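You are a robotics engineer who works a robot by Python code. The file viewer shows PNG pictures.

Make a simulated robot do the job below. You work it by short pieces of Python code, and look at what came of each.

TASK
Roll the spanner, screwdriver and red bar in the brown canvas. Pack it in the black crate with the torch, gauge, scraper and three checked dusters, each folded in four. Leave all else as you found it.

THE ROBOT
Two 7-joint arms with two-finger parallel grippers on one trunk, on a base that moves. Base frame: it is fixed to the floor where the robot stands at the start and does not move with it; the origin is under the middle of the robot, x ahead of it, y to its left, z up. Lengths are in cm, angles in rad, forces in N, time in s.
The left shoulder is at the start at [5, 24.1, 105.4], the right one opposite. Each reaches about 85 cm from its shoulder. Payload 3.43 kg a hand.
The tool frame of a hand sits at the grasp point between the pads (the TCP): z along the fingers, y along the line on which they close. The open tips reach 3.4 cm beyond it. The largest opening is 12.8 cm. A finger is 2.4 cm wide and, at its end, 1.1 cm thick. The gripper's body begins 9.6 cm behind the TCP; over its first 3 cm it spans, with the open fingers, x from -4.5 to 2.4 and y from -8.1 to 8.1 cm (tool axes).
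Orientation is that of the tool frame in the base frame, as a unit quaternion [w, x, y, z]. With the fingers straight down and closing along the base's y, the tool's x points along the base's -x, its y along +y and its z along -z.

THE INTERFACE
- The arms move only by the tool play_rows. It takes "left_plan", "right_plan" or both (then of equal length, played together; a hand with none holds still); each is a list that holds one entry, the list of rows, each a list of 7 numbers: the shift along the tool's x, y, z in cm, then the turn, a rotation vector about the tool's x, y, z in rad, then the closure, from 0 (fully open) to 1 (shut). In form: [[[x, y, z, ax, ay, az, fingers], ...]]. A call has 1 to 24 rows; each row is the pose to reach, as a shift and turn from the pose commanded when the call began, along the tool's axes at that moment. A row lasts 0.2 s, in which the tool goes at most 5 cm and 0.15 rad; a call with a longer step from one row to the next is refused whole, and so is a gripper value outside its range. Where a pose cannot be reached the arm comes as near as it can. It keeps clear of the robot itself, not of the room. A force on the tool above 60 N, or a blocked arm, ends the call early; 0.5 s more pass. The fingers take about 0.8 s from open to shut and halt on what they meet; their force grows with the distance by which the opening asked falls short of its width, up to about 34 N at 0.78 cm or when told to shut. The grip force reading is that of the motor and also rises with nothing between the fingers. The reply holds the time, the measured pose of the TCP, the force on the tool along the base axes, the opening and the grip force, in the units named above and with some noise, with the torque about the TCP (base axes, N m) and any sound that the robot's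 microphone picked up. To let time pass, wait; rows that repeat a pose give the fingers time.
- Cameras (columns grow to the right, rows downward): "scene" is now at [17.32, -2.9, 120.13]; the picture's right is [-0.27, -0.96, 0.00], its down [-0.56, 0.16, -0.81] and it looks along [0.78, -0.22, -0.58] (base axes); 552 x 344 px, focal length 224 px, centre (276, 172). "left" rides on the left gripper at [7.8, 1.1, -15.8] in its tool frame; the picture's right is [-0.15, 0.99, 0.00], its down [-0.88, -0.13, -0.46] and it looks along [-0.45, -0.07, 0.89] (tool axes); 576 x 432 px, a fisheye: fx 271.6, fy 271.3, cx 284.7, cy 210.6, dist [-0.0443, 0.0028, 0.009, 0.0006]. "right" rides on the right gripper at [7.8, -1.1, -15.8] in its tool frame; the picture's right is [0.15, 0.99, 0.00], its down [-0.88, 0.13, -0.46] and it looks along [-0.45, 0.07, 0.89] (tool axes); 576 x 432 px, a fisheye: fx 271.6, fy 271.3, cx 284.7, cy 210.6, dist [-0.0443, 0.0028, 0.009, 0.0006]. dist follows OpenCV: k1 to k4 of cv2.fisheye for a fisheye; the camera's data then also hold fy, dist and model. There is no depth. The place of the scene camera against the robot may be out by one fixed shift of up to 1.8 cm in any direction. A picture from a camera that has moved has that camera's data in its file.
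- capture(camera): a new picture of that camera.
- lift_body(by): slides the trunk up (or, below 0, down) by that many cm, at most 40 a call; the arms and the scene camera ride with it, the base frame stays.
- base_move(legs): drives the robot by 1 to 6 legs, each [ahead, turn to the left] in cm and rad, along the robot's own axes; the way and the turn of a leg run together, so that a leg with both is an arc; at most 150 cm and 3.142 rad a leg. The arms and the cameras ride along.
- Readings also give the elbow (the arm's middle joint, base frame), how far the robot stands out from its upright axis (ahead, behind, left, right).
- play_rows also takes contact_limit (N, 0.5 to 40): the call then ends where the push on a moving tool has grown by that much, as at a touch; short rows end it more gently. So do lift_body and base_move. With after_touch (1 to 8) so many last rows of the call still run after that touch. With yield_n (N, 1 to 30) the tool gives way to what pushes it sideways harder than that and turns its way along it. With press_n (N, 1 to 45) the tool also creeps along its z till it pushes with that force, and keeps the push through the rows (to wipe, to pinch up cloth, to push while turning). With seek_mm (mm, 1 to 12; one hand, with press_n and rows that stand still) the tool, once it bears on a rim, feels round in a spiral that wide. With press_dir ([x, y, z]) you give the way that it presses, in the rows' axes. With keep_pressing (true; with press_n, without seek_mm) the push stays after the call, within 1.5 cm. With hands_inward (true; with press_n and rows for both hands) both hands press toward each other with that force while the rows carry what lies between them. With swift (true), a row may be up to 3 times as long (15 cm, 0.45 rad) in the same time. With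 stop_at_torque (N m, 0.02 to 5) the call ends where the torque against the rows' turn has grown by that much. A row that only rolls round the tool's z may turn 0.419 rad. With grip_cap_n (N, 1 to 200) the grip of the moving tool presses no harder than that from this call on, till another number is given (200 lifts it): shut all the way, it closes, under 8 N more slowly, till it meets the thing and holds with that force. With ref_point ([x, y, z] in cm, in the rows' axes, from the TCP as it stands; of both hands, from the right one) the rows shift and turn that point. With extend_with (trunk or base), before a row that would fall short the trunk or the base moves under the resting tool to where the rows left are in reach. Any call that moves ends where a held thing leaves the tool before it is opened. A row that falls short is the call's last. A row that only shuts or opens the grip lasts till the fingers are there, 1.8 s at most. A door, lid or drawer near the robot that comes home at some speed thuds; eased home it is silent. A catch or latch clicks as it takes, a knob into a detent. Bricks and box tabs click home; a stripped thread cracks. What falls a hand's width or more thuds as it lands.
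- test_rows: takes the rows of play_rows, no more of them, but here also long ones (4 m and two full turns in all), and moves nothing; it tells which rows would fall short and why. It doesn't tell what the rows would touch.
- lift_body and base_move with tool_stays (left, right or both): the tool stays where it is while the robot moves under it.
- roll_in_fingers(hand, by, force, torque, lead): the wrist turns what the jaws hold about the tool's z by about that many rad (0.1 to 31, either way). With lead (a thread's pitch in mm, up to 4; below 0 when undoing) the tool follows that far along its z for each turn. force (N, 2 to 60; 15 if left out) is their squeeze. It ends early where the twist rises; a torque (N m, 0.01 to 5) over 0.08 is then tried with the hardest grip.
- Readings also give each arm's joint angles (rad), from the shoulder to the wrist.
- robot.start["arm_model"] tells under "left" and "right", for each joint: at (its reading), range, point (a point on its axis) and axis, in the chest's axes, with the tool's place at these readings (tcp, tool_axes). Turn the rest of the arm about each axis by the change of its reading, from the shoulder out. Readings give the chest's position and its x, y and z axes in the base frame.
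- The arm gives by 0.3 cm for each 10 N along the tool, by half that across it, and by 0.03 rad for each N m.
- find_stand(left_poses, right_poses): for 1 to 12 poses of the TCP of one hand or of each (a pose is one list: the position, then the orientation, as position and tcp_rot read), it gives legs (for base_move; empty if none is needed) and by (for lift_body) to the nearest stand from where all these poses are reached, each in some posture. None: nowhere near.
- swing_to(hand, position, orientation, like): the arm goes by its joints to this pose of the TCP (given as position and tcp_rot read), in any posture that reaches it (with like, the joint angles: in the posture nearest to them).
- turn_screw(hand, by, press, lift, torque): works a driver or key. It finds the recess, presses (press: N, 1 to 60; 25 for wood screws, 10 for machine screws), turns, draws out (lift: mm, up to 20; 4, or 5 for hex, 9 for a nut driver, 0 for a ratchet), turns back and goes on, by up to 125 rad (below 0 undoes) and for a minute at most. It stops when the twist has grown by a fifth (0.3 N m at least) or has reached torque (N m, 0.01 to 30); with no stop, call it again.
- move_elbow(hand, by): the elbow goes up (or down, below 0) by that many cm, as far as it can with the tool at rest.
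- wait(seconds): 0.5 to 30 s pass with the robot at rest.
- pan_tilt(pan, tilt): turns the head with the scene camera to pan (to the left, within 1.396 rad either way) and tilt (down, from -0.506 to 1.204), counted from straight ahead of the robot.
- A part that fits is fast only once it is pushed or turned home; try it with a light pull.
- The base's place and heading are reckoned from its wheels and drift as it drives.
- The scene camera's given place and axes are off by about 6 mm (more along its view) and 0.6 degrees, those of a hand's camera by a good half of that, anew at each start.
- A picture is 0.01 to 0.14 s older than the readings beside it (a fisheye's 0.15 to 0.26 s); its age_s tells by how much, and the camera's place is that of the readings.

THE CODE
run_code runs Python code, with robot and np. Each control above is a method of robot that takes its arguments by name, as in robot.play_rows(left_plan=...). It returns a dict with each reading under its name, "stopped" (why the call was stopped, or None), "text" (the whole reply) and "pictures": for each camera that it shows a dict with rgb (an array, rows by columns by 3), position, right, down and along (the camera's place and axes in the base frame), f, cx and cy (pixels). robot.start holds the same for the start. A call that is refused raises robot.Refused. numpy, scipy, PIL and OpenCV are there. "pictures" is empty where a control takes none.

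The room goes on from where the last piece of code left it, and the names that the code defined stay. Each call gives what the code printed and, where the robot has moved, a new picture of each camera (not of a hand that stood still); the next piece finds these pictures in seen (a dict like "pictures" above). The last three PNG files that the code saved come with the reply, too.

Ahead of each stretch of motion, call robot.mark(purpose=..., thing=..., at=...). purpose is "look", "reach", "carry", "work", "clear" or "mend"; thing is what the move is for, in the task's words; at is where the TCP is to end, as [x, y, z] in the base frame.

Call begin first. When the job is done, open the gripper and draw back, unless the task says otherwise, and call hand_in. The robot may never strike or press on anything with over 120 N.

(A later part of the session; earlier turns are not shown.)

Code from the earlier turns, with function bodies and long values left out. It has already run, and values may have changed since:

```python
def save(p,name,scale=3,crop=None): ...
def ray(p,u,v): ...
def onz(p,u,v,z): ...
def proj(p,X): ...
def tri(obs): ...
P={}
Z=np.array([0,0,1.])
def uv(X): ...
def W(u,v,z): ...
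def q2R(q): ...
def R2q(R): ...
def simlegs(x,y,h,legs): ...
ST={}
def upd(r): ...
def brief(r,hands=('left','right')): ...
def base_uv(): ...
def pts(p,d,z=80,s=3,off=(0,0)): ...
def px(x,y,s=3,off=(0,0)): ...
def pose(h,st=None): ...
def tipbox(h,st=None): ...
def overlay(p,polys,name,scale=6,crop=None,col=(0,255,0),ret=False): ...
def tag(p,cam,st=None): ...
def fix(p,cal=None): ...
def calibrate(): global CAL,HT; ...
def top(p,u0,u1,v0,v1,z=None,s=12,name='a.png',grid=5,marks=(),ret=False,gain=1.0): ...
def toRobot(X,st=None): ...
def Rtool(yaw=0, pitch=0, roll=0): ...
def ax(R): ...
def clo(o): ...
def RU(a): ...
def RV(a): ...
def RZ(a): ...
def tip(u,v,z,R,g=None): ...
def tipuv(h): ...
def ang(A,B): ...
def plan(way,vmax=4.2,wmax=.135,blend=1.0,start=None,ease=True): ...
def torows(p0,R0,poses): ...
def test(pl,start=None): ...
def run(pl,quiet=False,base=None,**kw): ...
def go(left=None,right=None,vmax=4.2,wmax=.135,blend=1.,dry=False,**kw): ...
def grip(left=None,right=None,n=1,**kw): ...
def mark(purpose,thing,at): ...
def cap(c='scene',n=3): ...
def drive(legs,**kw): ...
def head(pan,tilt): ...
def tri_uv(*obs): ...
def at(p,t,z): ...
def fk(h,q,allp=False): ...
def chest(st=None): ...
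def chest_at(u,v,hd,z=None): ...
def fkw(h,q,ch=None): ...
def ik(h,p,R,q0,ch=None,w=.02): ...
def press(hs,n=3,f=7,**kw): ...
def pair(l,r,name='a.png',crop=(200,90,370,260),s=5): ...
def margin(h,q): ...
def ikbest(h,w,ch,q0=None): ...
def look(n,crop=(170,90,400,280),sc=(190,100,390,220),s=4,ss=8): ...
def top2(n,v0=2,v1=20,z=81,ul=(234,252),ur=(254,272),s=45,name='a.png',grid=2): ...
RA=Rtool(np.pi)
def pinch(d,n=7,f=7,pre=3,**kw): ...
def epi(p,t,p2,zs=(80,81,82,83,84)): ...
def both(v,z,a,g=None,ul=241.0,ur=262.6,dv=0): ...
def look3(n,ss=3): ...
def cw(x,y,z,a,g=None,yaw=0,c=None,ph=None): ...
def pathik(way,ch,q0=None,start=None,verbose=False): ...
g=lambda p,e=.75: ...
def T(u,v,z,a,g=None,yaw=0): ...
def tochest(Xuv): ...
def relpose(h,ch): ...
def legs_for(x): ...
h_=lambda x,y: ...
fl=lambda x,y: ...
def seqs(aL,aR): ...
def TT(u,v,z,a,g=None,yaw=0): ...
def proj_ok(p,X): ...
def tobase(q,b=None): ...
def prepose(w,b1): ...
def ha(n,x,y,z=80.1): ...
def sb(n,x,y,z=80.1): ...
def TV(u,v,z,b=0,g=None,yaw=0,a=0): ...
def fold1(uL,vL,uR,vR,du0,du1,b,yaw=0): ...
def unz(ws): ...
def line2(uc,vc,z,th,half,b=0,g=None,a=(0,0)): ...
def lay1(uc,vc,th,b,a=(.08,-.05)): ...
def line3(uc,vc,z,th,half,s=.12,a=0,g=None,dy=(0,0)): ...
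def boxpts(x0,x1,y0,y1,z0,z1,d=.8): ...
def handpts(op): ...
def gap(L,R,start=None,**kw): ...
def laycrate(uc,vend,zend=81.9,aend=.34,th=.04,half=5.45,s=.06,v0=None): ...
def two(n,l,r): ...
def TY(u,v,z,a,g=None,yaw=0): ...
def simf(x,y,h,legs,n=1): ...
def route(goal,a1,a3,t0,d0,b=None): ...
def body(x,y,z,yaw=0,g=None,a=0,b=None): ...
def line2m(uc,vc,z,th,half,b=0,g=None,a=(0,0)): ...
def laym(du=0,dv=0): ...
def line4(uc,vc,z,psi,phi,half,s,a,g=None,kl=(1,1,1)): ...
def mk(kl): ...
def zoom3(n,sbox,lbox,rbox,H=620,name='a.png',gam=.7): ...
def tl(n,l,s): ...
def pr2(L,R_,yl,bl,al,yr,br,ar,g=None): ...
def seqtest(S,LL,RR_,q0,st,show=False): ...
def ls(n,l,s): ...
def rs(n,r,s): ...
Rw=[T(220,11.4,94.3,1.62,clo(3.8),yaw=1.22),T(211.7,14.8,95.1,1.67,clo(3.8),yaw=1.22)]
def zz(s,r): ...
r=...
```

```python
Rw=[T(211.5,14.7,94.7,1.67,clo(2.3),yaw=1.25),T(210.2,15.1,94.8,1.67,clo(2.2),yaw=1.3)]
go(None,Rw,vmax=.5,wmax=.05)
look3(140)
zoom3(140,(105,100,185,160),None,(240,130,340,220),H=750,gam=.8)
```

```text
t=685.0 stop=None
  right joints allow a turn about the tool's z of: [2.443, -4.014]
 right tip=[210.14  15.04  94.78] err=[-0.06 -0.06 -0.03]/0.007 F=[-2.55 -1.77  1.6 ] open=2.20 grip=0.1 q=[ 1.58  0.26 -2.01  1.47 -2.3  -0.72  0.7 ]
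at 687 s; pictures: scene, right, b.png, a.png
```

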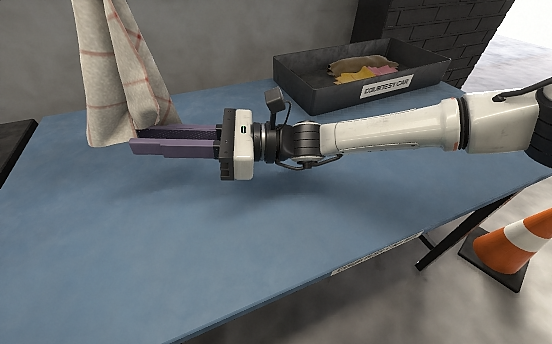

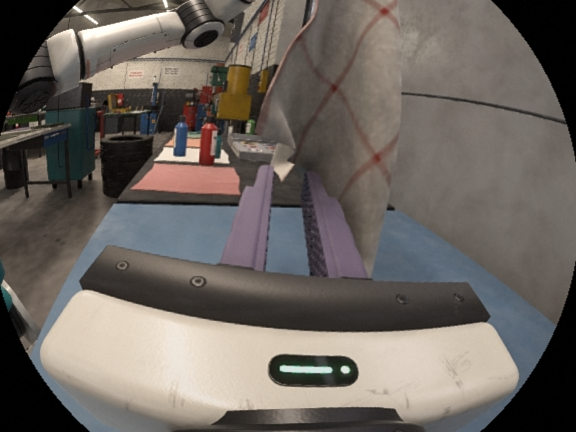

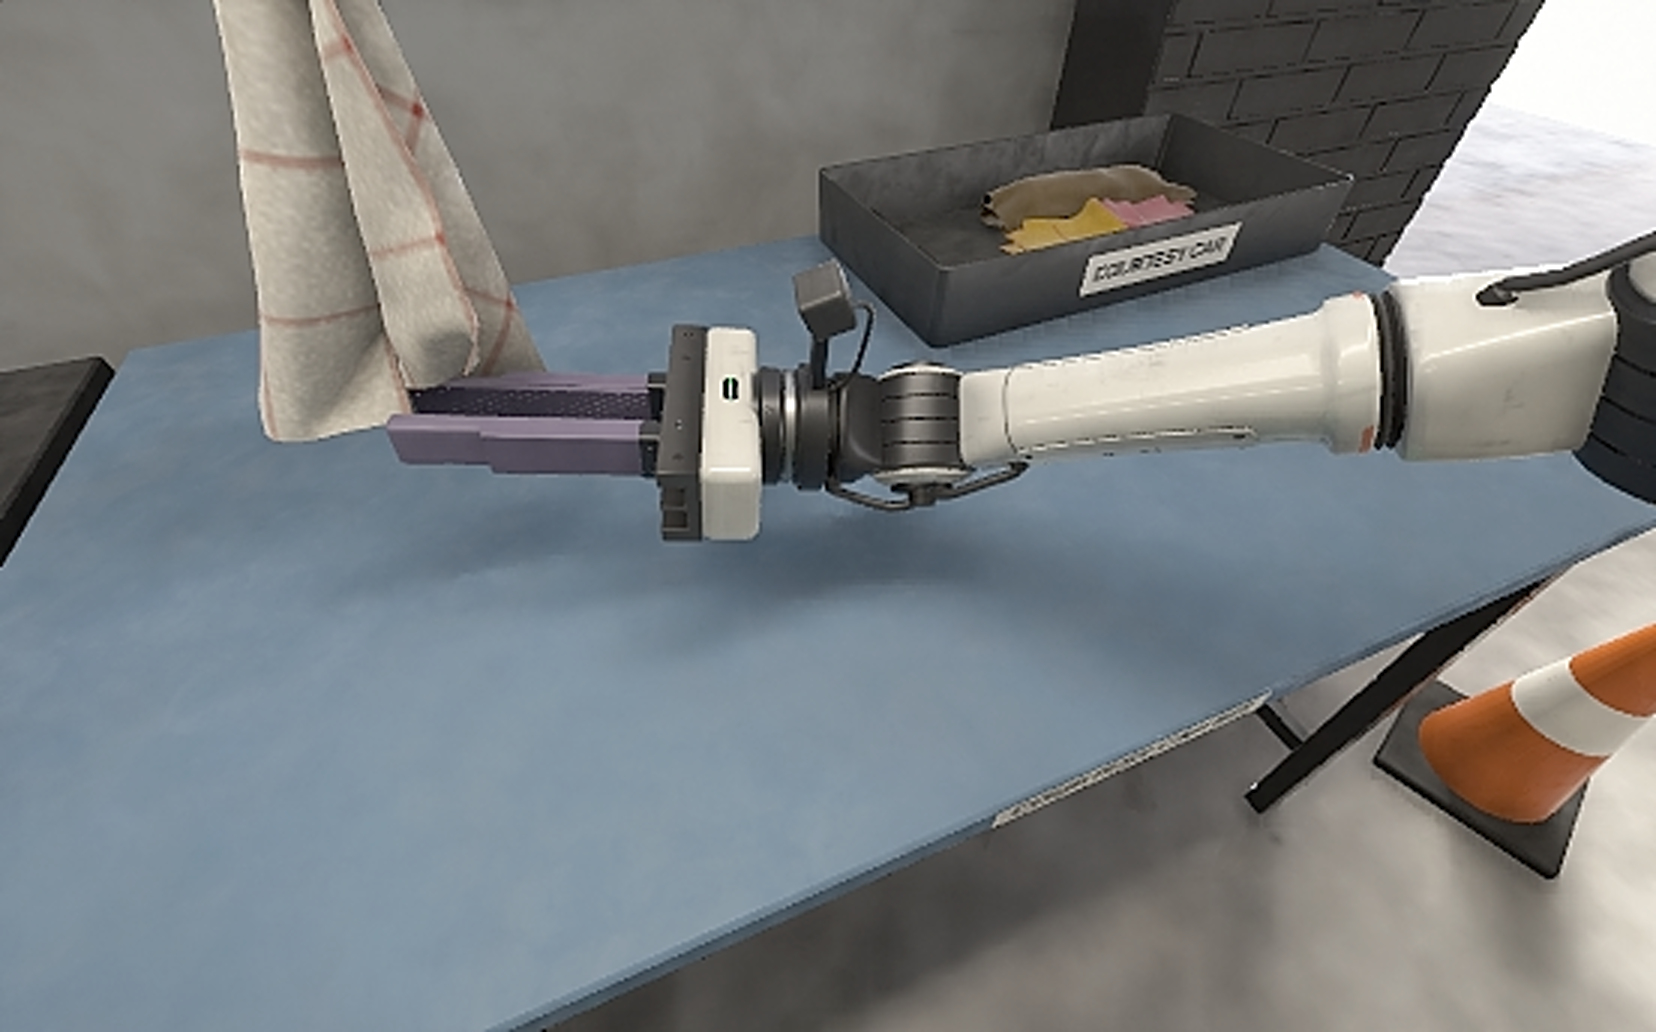

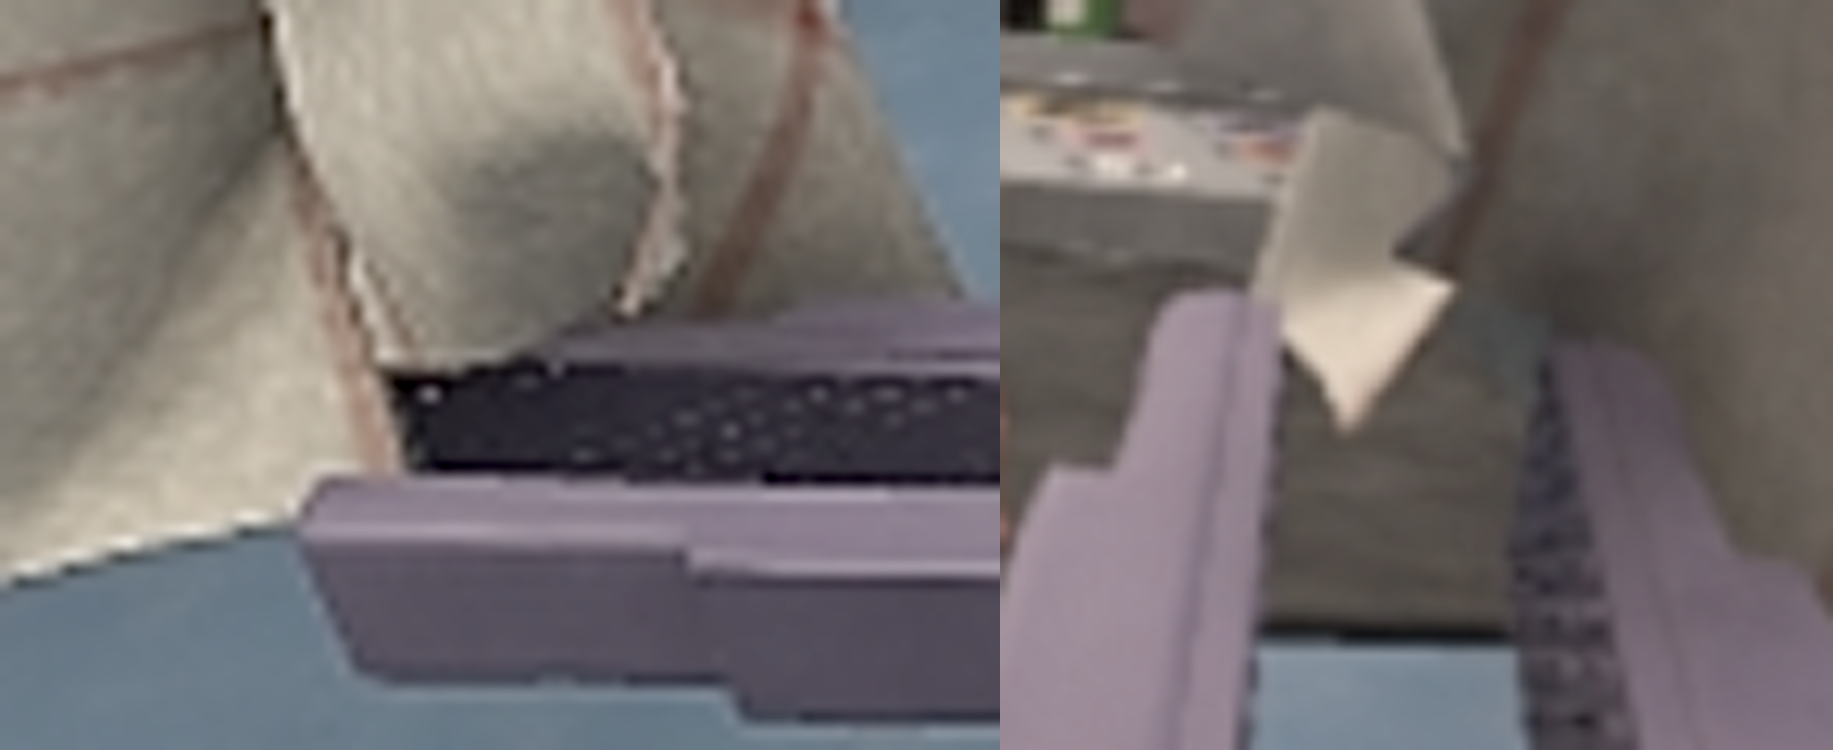

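```python
Rw=[T(211.2,14.2,92.2,1.67,clo(2.6),yaw=1.3)]
mark('mend','white checked duster',Rw[-1][0])
go(None,Rw,vmax=1,wmax=.05)
upd(robot.wait(seconds=.8))
look3(141)
zoom3(141,(105,90,205,165),None,(240,90,350,210),H=750,gam=.8)
```

```text
t=688.0 stop=None
  right joints allow a turn about the tool's z of: [2.443, -4.014]
 right tip=[211.21  14.23  92.2 ] err=[0.01 0.01 0.01]/0.005 F=[-4.43  0.2   2.6 ] open=2.60 grip=0.1 q=[ 1.54  0.28 -2.04  1.48 -2.31 -0.74  0.67]
at 691 s; pictures: scene, right, b.png, a.png
```

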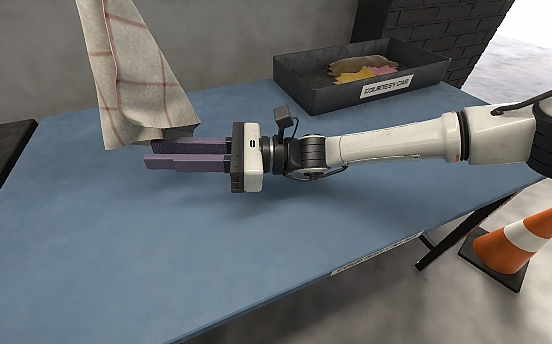

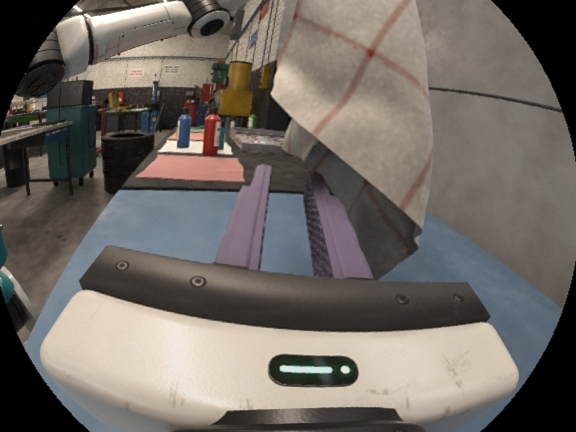

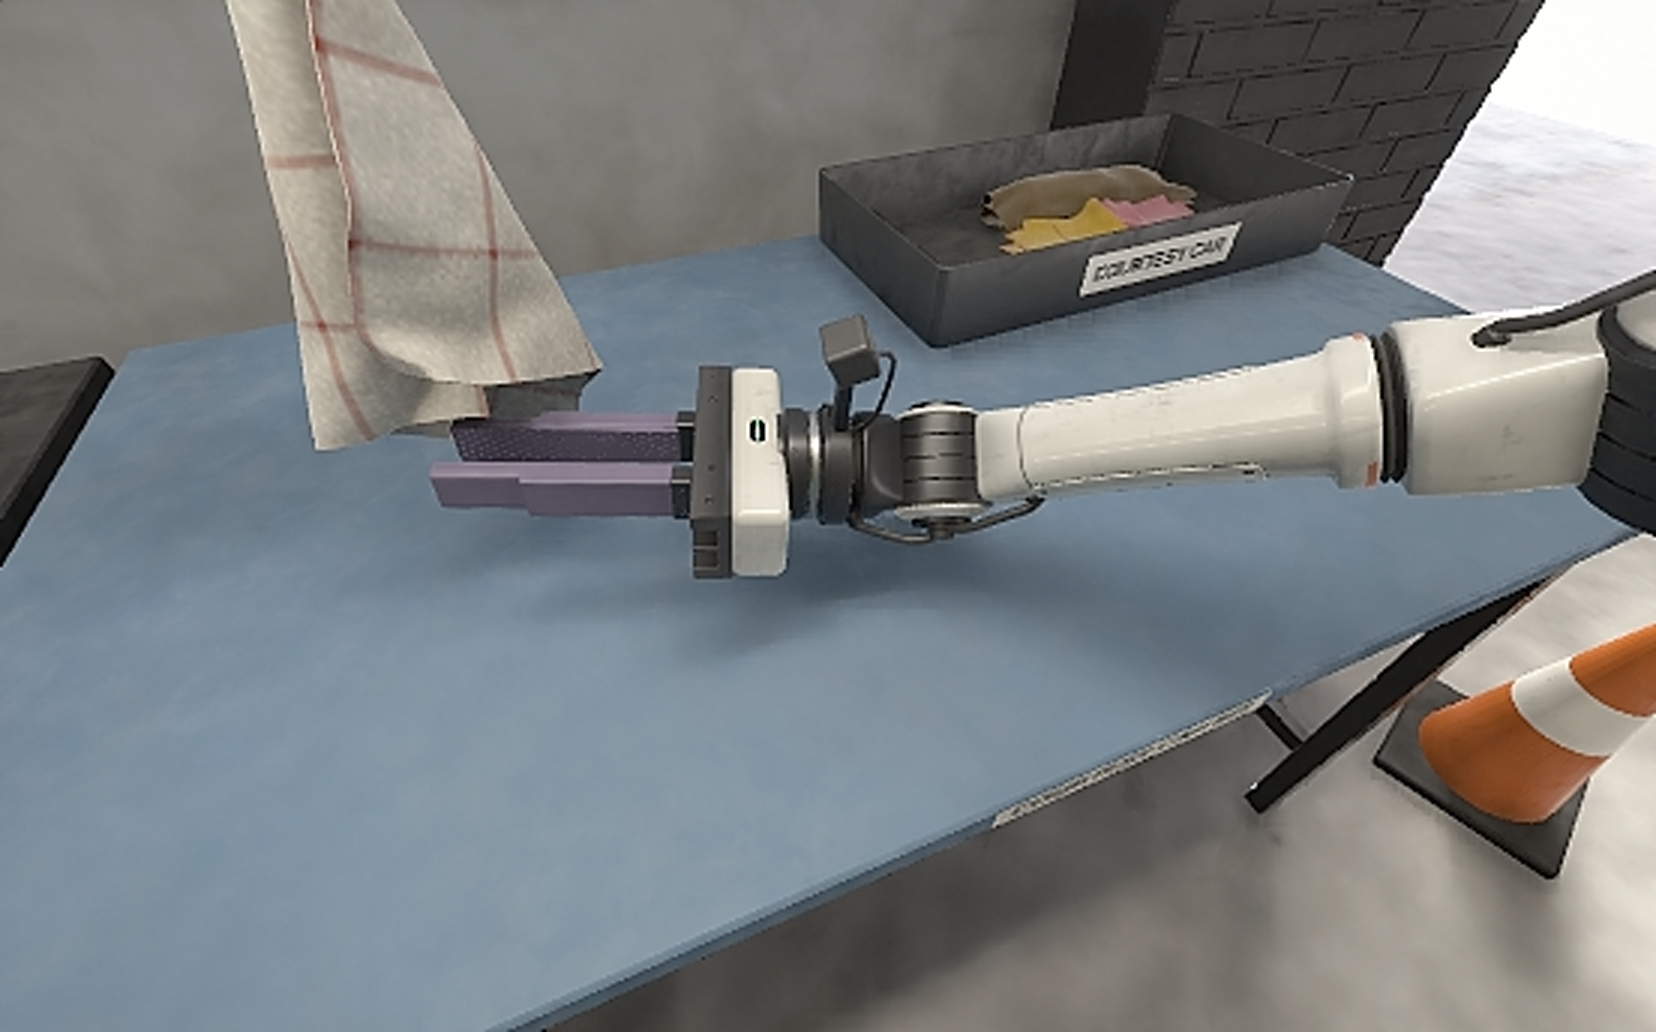

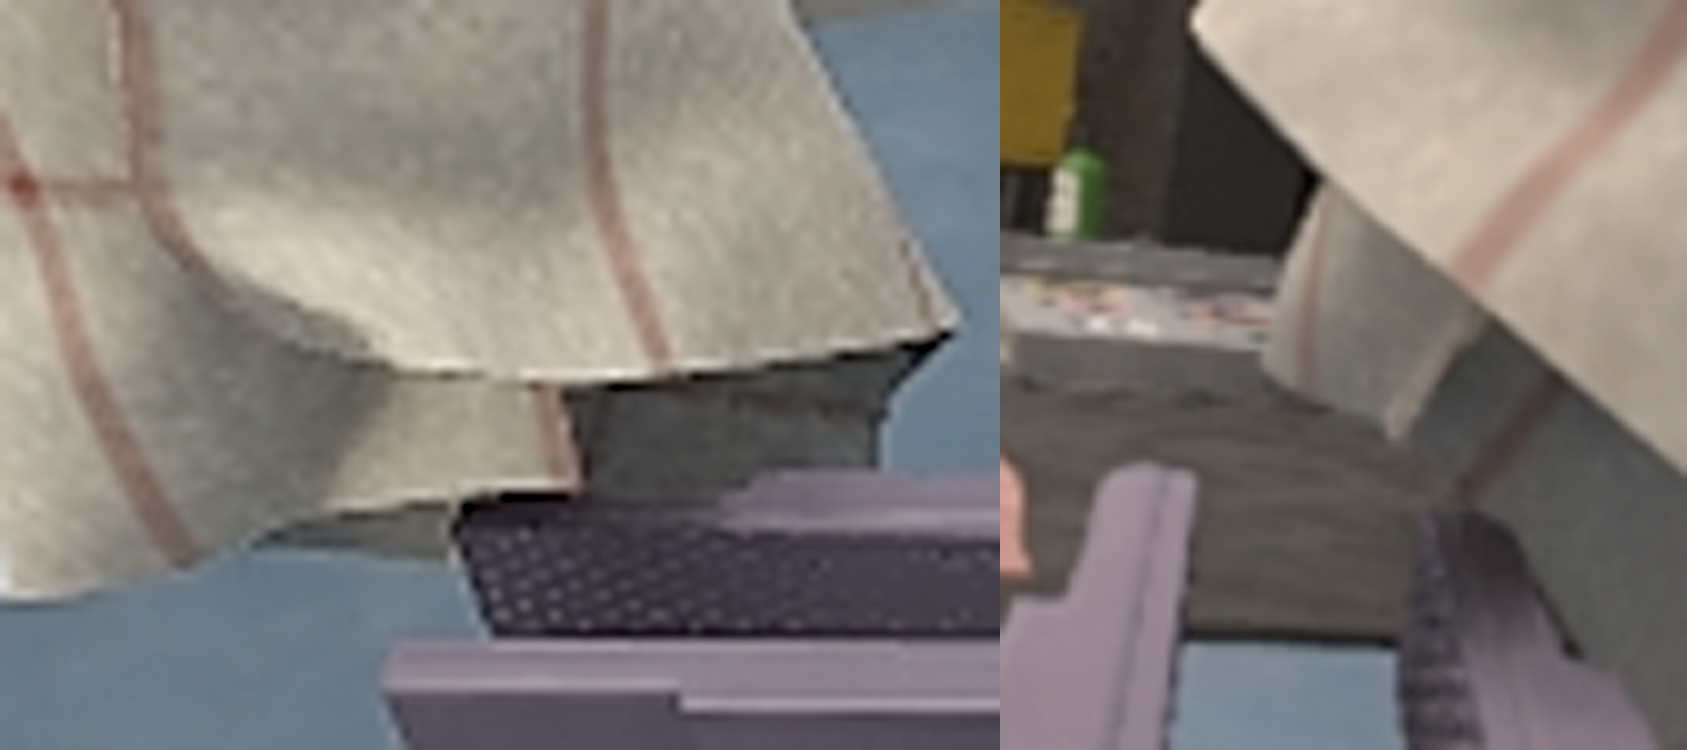

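```python
def zz(s,r):
    X,e=tri_uv((P['s141'],(105+s[0]/10-.45,90+s[1]/10-.45)),(P['r141'],(240+(r[0]-1000)/6.25-.42,90+r[1]/6.25-.42)));p,R=pose('right');return X,e,np.round((W(*X)-p)@R-[0,0,3.4],1)
for nm,s,r in(('D',(580,490),(1397,440)),('Dup',(560,385),(1475,325)),('line',(665,378),(1462,285)),('Lline',(185,560),(1305,400))): print(nm,zz(s,r))
D=zz((580,490),(1397,440))[0]
yaw=1.35;d=np.array([-np.sin(yaw),np.cos(yaw),0]);n_=np.array([np.cos(yaw),np.sin(yaw),0])
t1=D+2.4*d+.1*n_
Rw=[T(t1[0],t1[1],93,1.67,clo(2.6),yaw=yaw),T(t1[0],t1[1],D[2]+1.0,1.67,clo(2.6),yaw=yaw)]
mark('reach','white checked duster',Rw[-1][0])
go(None,Rw,vmax=.7,wmax=.05)
look3(142)
zoom3(142,(105,90,205,165),None,(240,110,350,230),H=750,gam=.8)
```

```text
D (array([213.97,  13.94,  94.58]), array([0.05, 0.05]), array([ 2.6,  0.5, -2.5]))
Dup (array([214.19,  14.54,  95.94]), array([0.05, 0.05]), array([ 4. ,  1.1, -2.4]))
line (array([215.77,  13.59,  96.4 ]), array([0.05, 0.05]), array([ 4.6,  0.6, -4.2]))
Lline (array([208.18,  14.94,  93.97]), array([0.08, 0.08]), array([ 1.4, -0.1,  3.2]))
t=693.0 stop=None
  right joints allow a turn about the tool's z of: [2.443, -4.014]
 right tip=[211.64  14.54  95.56] err=[-0.01 -0.   -0.01]/0.006 F=[-1.7   2.04 -0.8 ] open=2.60 grip=0.0 q=[ 1.63  0.26 -2.06  1.43 -2.34 -0.81  0.79]
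at 693 s; pictures: scene, right, b.png, a.png
```

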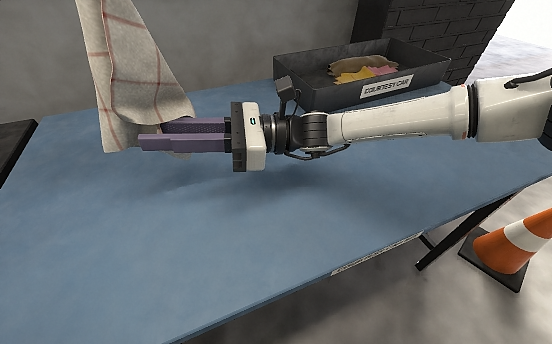

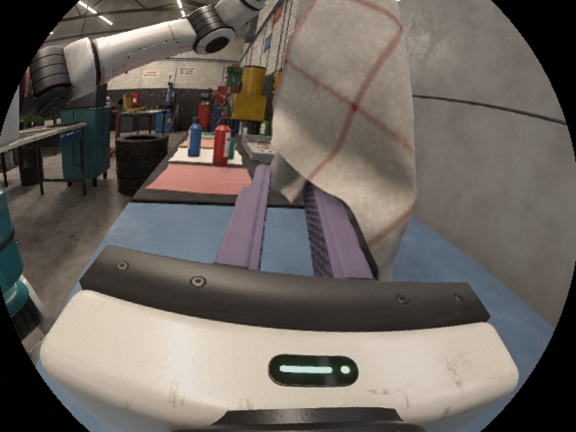

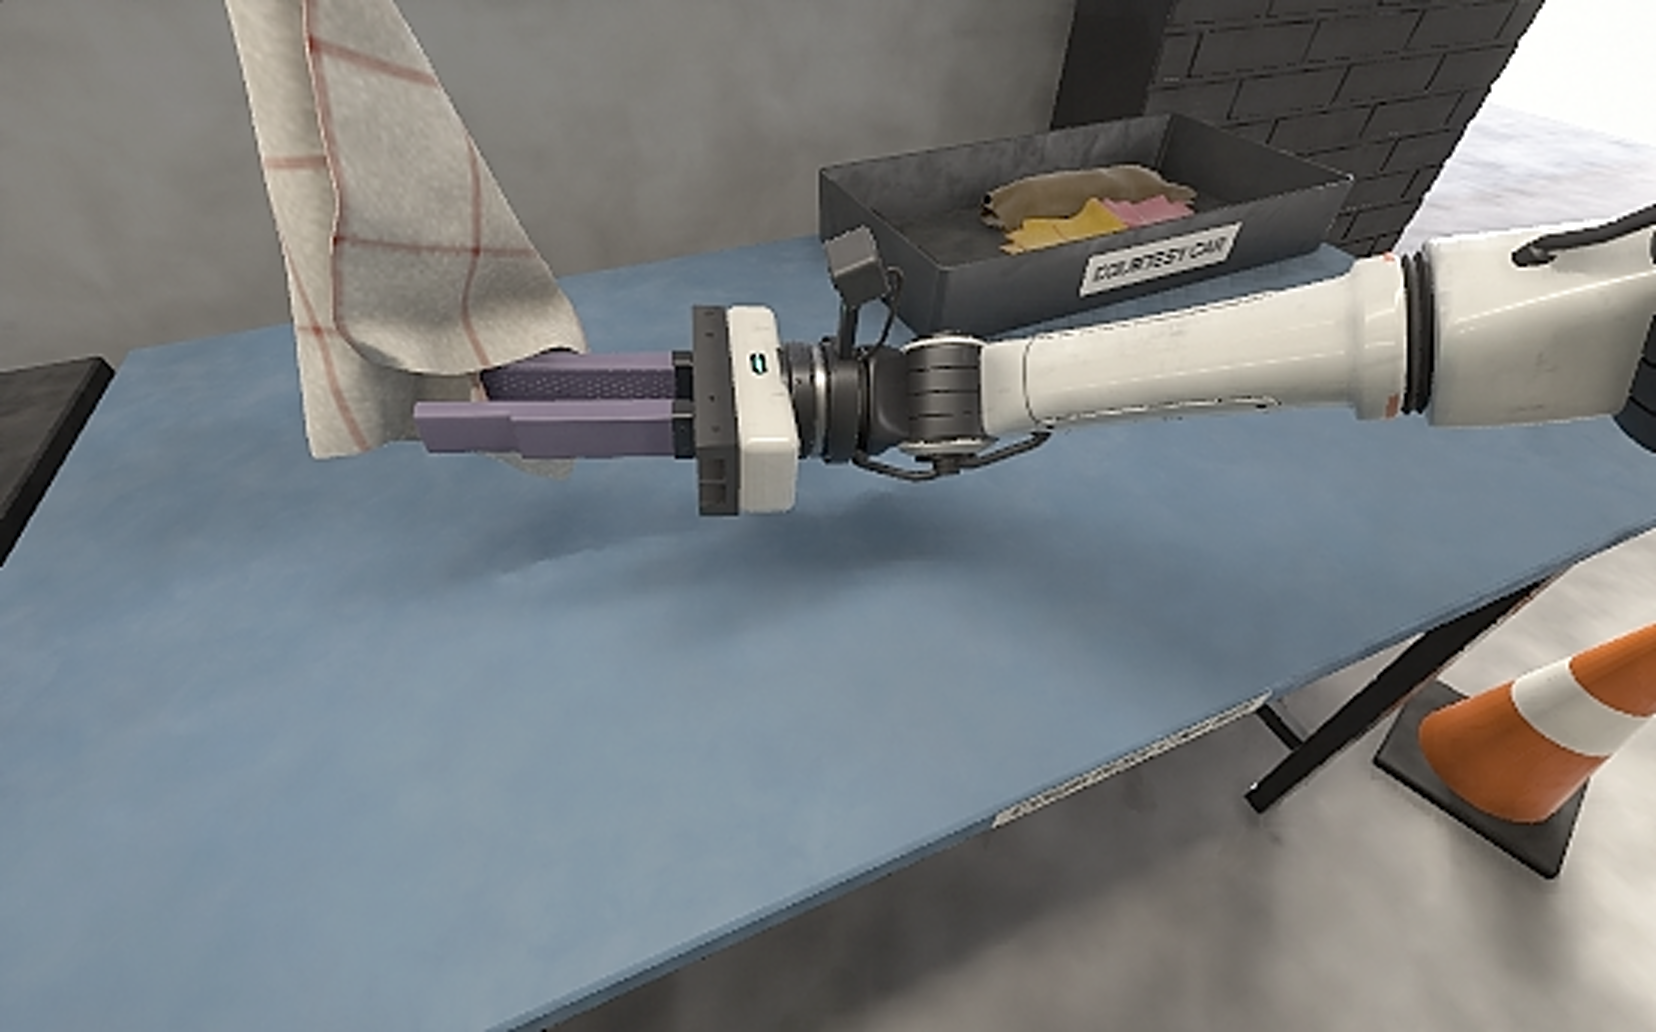

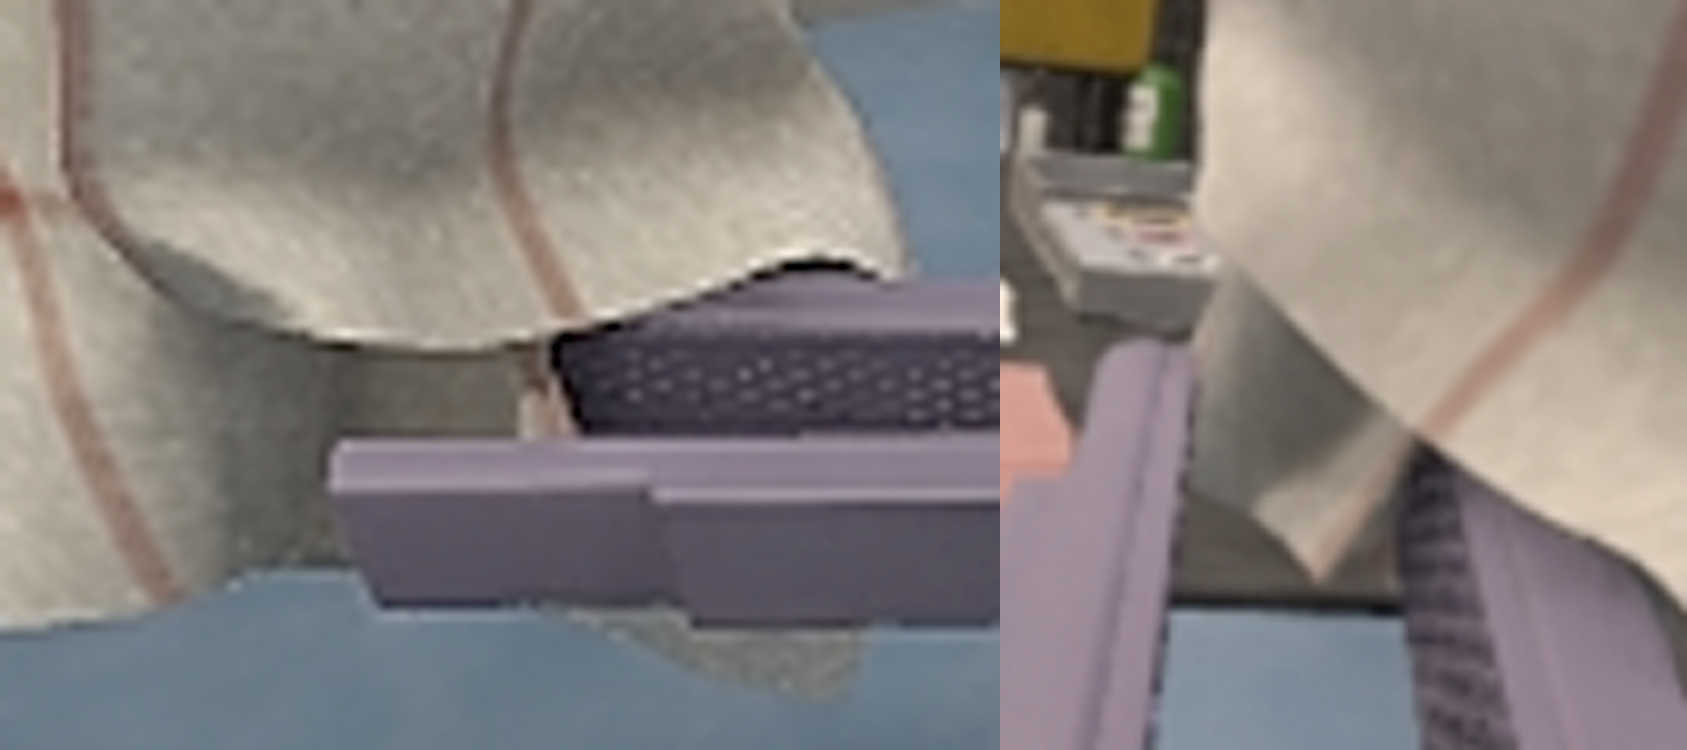

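```python
p,R=pose('right')
mark('work','white checked duster',p-.5*Z)
go(None,[(p-.5*Z,R,clo(1.6))],vmax=.5)
grip(right=1,grip_cap_n=30)
look3(143)
zoom3(143,(105,90,205,165),None,(240,110,350,230),H=750,gam=.8)
# plan the spread
def spread(k):
    return None
Lw=[T(211,17,115,.8,1,yaw=-2.0),T(208,18,111,.55,1,yaw=-2.5),T(207,19,108,.3,1,yaw=-2.9)]
Rw=[T(220,13,96.5,1.35,1,yaw=1.4),T(227,15,102,.9,1,yaw=1.5),T(229.5,18,108,.55,1,yaw=1.55)]
for a_,b_ in zip(Lw,Rw): print(np.linalg.norm(a_[0]+3.4*a_[1][:,2]-b_[0]-3.4*b_[1][:,2]))
print(np.linalg.norm(tipuv('left')-tipuv('right')))
print(gap(Lw,Rw));go(Lw,Rw,dry=True)
```

```text
t=694.3 stop=None
  right joints allow a turn about the tool's z of: [2.443, -4.014]
 right tip=[211.69  14.58  95.06] err=[0.05 0.03 0.  ]/0.002 F=[-1.87  1.34  0.7 ] open=1.60 grip=0.1 q=[ 1.62  0.26 -2.06  1.42 -2.35 -0.82  0.79]
t=695.4 stop=None
  left_mean force: [-0.61, -0.63, 0.64]
  right_mean force: [-1.07, 1.93, 0.59]
  right joints allow a turn about the tool's z of: [2.443, -4.014]
 right tip=[211.68  14.57  95.05] err=[-0.01 -0.   -0.01]/0.000 F=[-1.71  1.51  0.7 ] open=0.20 grip=33.8 q=[ 1.62  0.26 -2.06  1.42 -2.35 -0.82  0.79]
20.958291915134684
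21.23676058159532
22.522211259110417
22.507204364727382
[19.4 18.8 18.9 18.6 18.3 18.2 18.6 18.7 18.9 19.3 18.1 17.5]
12 rows; right hand would fall short: row 10, 11, 12 (row 10: joint 3, 5 at its end (1 is at the shoulder); short by 1.0 cm and 0.07 rad; the last pose is in reach with the trunk moved by 5.0 cm; with extend_with the robot looks for a place from which the rows are in reach)
at 696 s; pictures: scene, right, b.png, a.png
```

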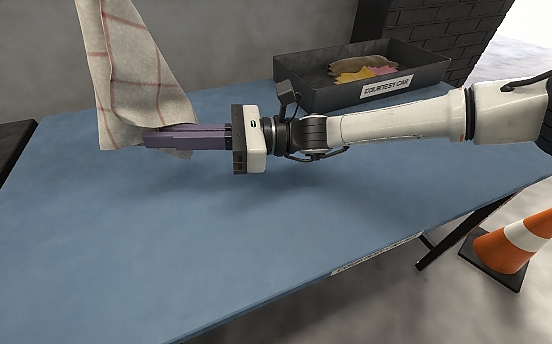

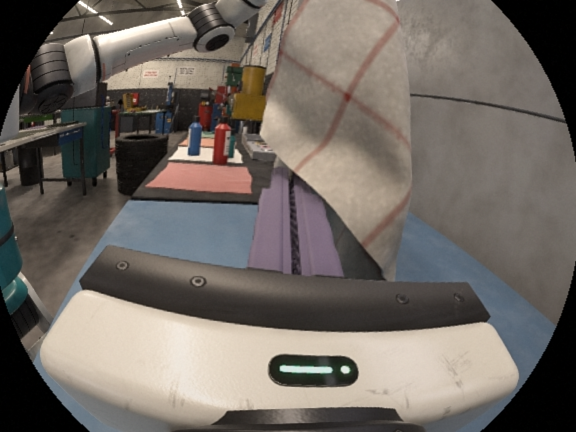

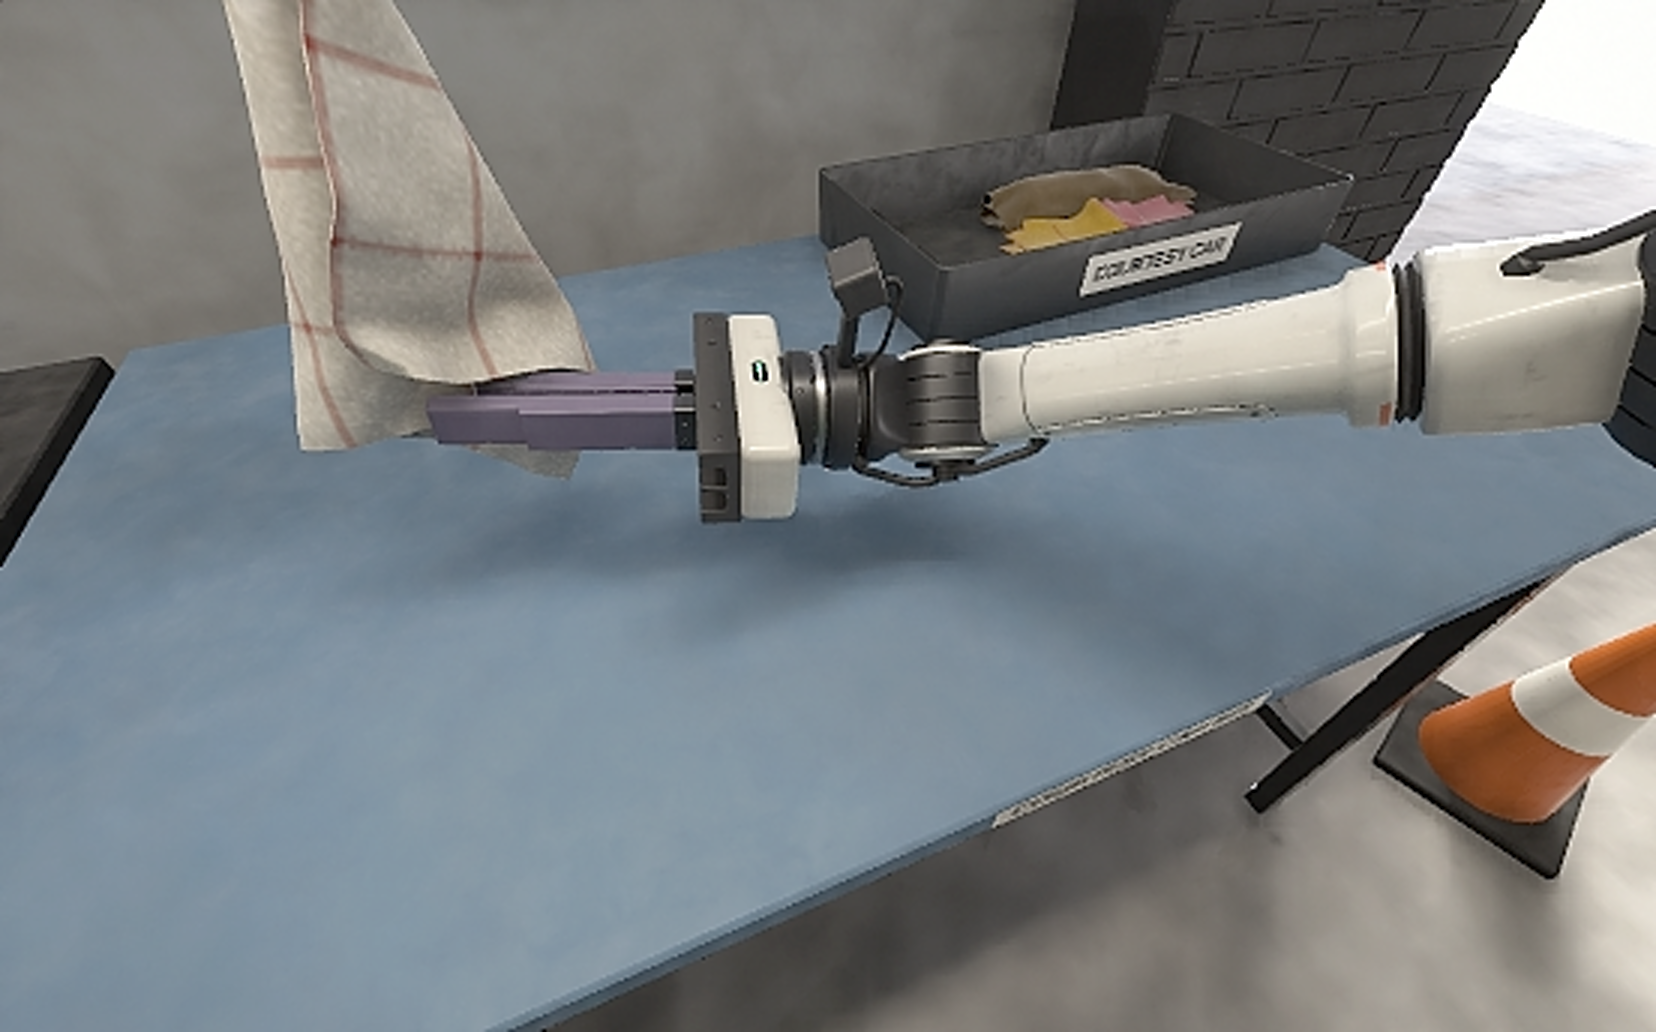

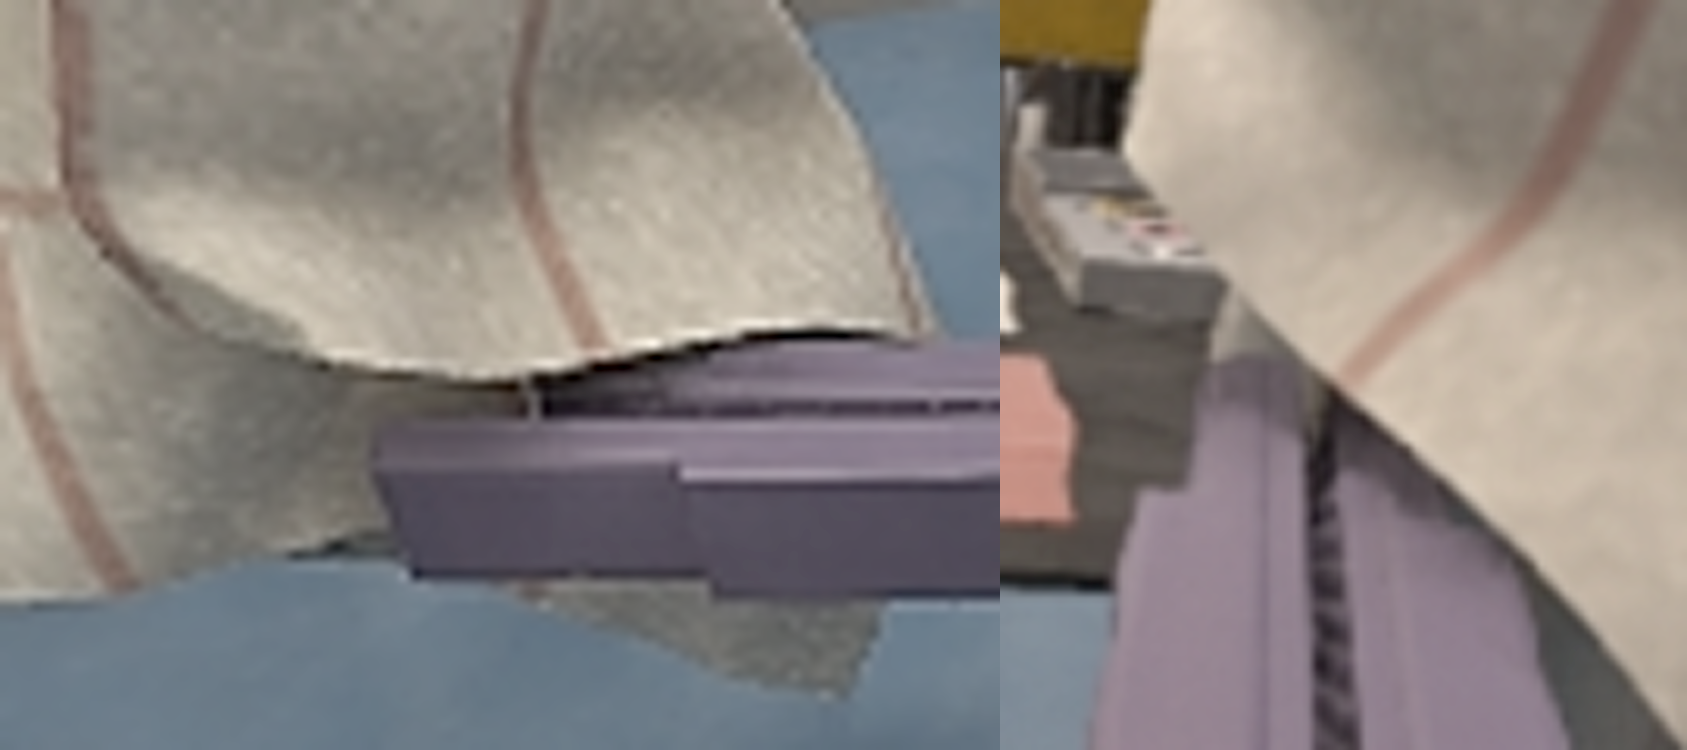

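```python
e=line2(223,13,108.5,np.pi/2,11.4,-.25,1,(.5,.4))
Lw=[T(215,21.5,116.5,.85,1,yaw=-1.2),T(219,24,113.5,.68,1,yaw=-.55),e[0]]
Rw=[T(213,9,98,1.35,1,yaw=1.0),T(218,5,102,.9,1,yaw=.5),e[1]]
pl=plan({'left':Lw,'right':Rw},3,.1)
print(np.round([np.linalg.norm(a_[0]+3.4*a_[1][:,2]-b_[0]-3.4*b_[1][:,2]) for a_,b_ in zip(pl['left'],pl['right'])],1))
print(gap(Lw,Rw));r=go(Lw,Rw,dry=True)
print(pathik({'left':Lw,'right':Rw},chest_at(*base_uv())))
```

```text
[22.3 22.  21.9 21.8 21.9 22.1 22.2 22.1 21.9 21.8 21.8 21.9 22.  22.1 21.9 21.7 21.6 21.6 21.7 21.9 22.3 22.6 22.8]
[19.8 19.3 19.  19.  19.1 18.9 18.2 15.8 14.  12.3 10.5  9.2  7.1  5.2  3.8  2.8  2.4]
17 rows; right hand would fall short: row 13, 14, 15, 16, 17 (row 13: the arm would meet the robot's body; short by 1.5 cm and 0.14 rad; another posture of the arm reaches the last pose; with extend_with the robot looks for a place from which the rows are in reach)
{'left': (np.float64(0.0), 4, array([0.55, 0.87, 0.72, 0.86, 1.49, 0.47, 1.6 ]), array([ 2.36,  0.47, -1.85,  1.47, -1.33,  1.41,  1.4 ])), 'right': (np.float64(0.0), 3, array([0.59, 0.45, 0.52, 0.22, 0.55, 0.22, 1.82]), array([ 2.38,  0.05, -1.41,  1.61, -1.22,  1.79,  1.16]))}
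at 696 s; pictures: scene
```

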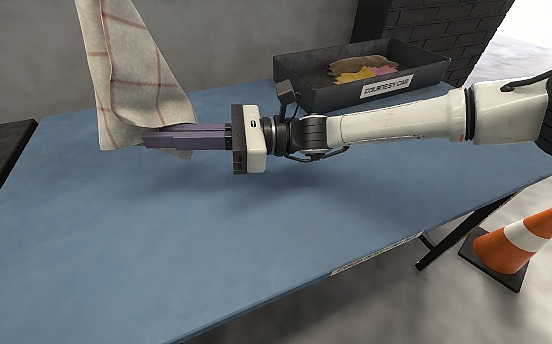

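```python
def line5(uc,vc,z,th,half,b=(0,0),a=(0,0),g=None):
    d=np.array([np.cos(th),np.sin(th)]);R=[RZ(th-np.pi/2)@RV(y)@RU(x)@RA for x,y in zip(a,b)]
    return tip(uc+half*d[0],vc+half*d[1],z,R[0],g),tip(uc-half*d[0],vc-half*d[1],z,R[1],g)
th1=np.pi/2+.2
e=line5(225,15,108,th1,11.4,(-.4,.05),(.3,.2),1)
Lw=[T(215,22,116.5,.85,1,yaw=-1.2),T(219,25.5,113.5,.65,1,yaw=-.55),e[0]]
Rw=[T(214,9.5,98,1.35,1,yaw=1.1),T(221,6.5,102,.85,1,yaw=.75),e[1]]
pl=plan({'left':Lw,'right':Rw},3,.1)
print(np.round([np.linalg.norm(a_[0]+3.4*a_[1][:,2]-b_[0]-3.4*b_[1][:,2]) for a_,b_ in zip(pl['left'],pl['right'])],1))
print(gap(Lw,Rw));r=go(Lw,Rw,dry=True)
print(pathik({'left':Lw,'right':Rw},chest_at(*base_uv())))
```

```text
[22.3 22.  21.8 21.8 21.9 22.1 22.2 22.  21.8 21.8 21.8 21.9 22.1 22.1 21.8 21.7 21.6 21.6 21.8 22.  22.3 22.7 22.8]
[19.8 19.3 19.  19.  19.1 18.9 18.7 17.2 15.  13.2 11.8 10.5  9.5  8.7  8.1  7.   6.3  6.1]
18 rows; right hand would fall short: row 12, 13, 14, 15, 16, 17, 18 (row 12: joint 1, 5 at its end (1 is at the shoulder); short by 0.8 cm and 0.07 rad; another posture of the arm reaches the last pose; with extend_with the robot looks for a place from which the rows are in reach)
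{'left': (np.float64(0.0), 4, array([0.57, 0.91, 0.72, 0.9 , 1.53, 0.47, 1.55]), array([ 2.3 ,  0.5 , -1.84,  1.34, -1.21,  1.38,  1.46])), 'right': (np.float64(0.0), 6, array([0.48, 0.65, 0.51, 0.37, 0.54, 0.5 , 2.2 ]), array([ 2.49,  0.25, -1.8 ,  1.47, -0.77,  1.51,  0.59]))}
at 696 s; pictures: scene
```

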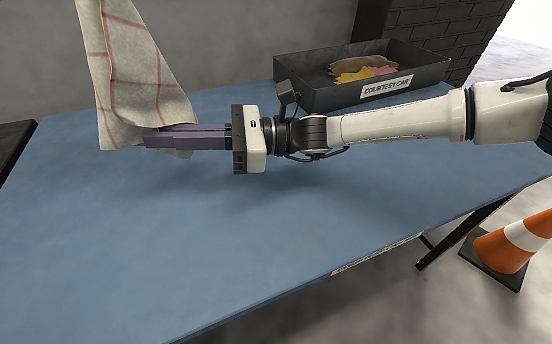

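```python
e=line5(226,16,108,th1,11.4,(-.45,.0),(.32,.25),1)
Lw=[T(220,25.5,116.5,.85,1,yaw=-1.2),T(224,31,114,.75,1,yaw=-.6),T(223,30,111,.6,1,yaw=-.45),e[0]]
Rw=[T(221.5,13.5,97.5,1.38,1,yaw=.8),T(226,13,100.5,1.15,1,yaw=.35),T(228,9,105,.65,1,yaw=.22),e[1]]
pl=plan({'left':Lw,'right':Rw},3,.1)
ds=np.round([np.linalg.norm(a_[0]+3.4*a_[1][:,2]-b_[0]-3.4*b_[1][:,2]) for a_,b_ in zip(pl['left'],pl['right'])],1);print(ds)
gp=gap(Lw,Rw);print(gp);r=go(Lw,Rw,dry=True)
if 'every row' in r['text'] and ds.max()<23 and gp.min()>2:
    mark('work','white checked duster',Rw[-1][0])
    go(Lw,Rw,vmax=3,wmax=.1)
    upd(robot.wait(seconds=1))
    look3(144)
```

```text
[22.3 22.  21.9 21.9 22.  22.2 22.4 22.3 22.2 22.2 22.2 22.4 22.4 22.2 22.1 22.  22.1 22.3 22.3 22.3 22.3 22.4 22.4 22.5 22.6 22.7 22.8]
[19.8 19.4 19.2 19.2 19.4 19.4 19.3 19.3 19.1 17.5 15.3 13.1 11.2  9.8  9.1  8.6  7.9  7.3  6.8  6.5  6.4]
21 rows; every row is in reach
t=702.6 stop=None
  left joints allow a turn about the tool's z of: [4.363, -1.745]
  right joints allow a turn about the tool's z of: [2.793, -3.84]
 left tip=[223.69  27.11 107.97] err=[-0.02 -0.07 -0.03]/0.007 F=[ 0.55 -0.65  0.6 ] open=0.24 grip=34.5 q=[ 2.33  0.49 -1.92  1.34 -1.18  1.29  1.46]
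 right tip=[228.26   4.79 107.94] err=[ 0.02 -0.04 -0.06]/0.006 F=[-4.11  1.07  0.6 ] open=0.20 grip=34.4 q=[ 2.09  0.25 -1.25  1.5  -1.25  1.83  0.81]
at 704 s; pictures: scene, right, left, b.png, a.png
```

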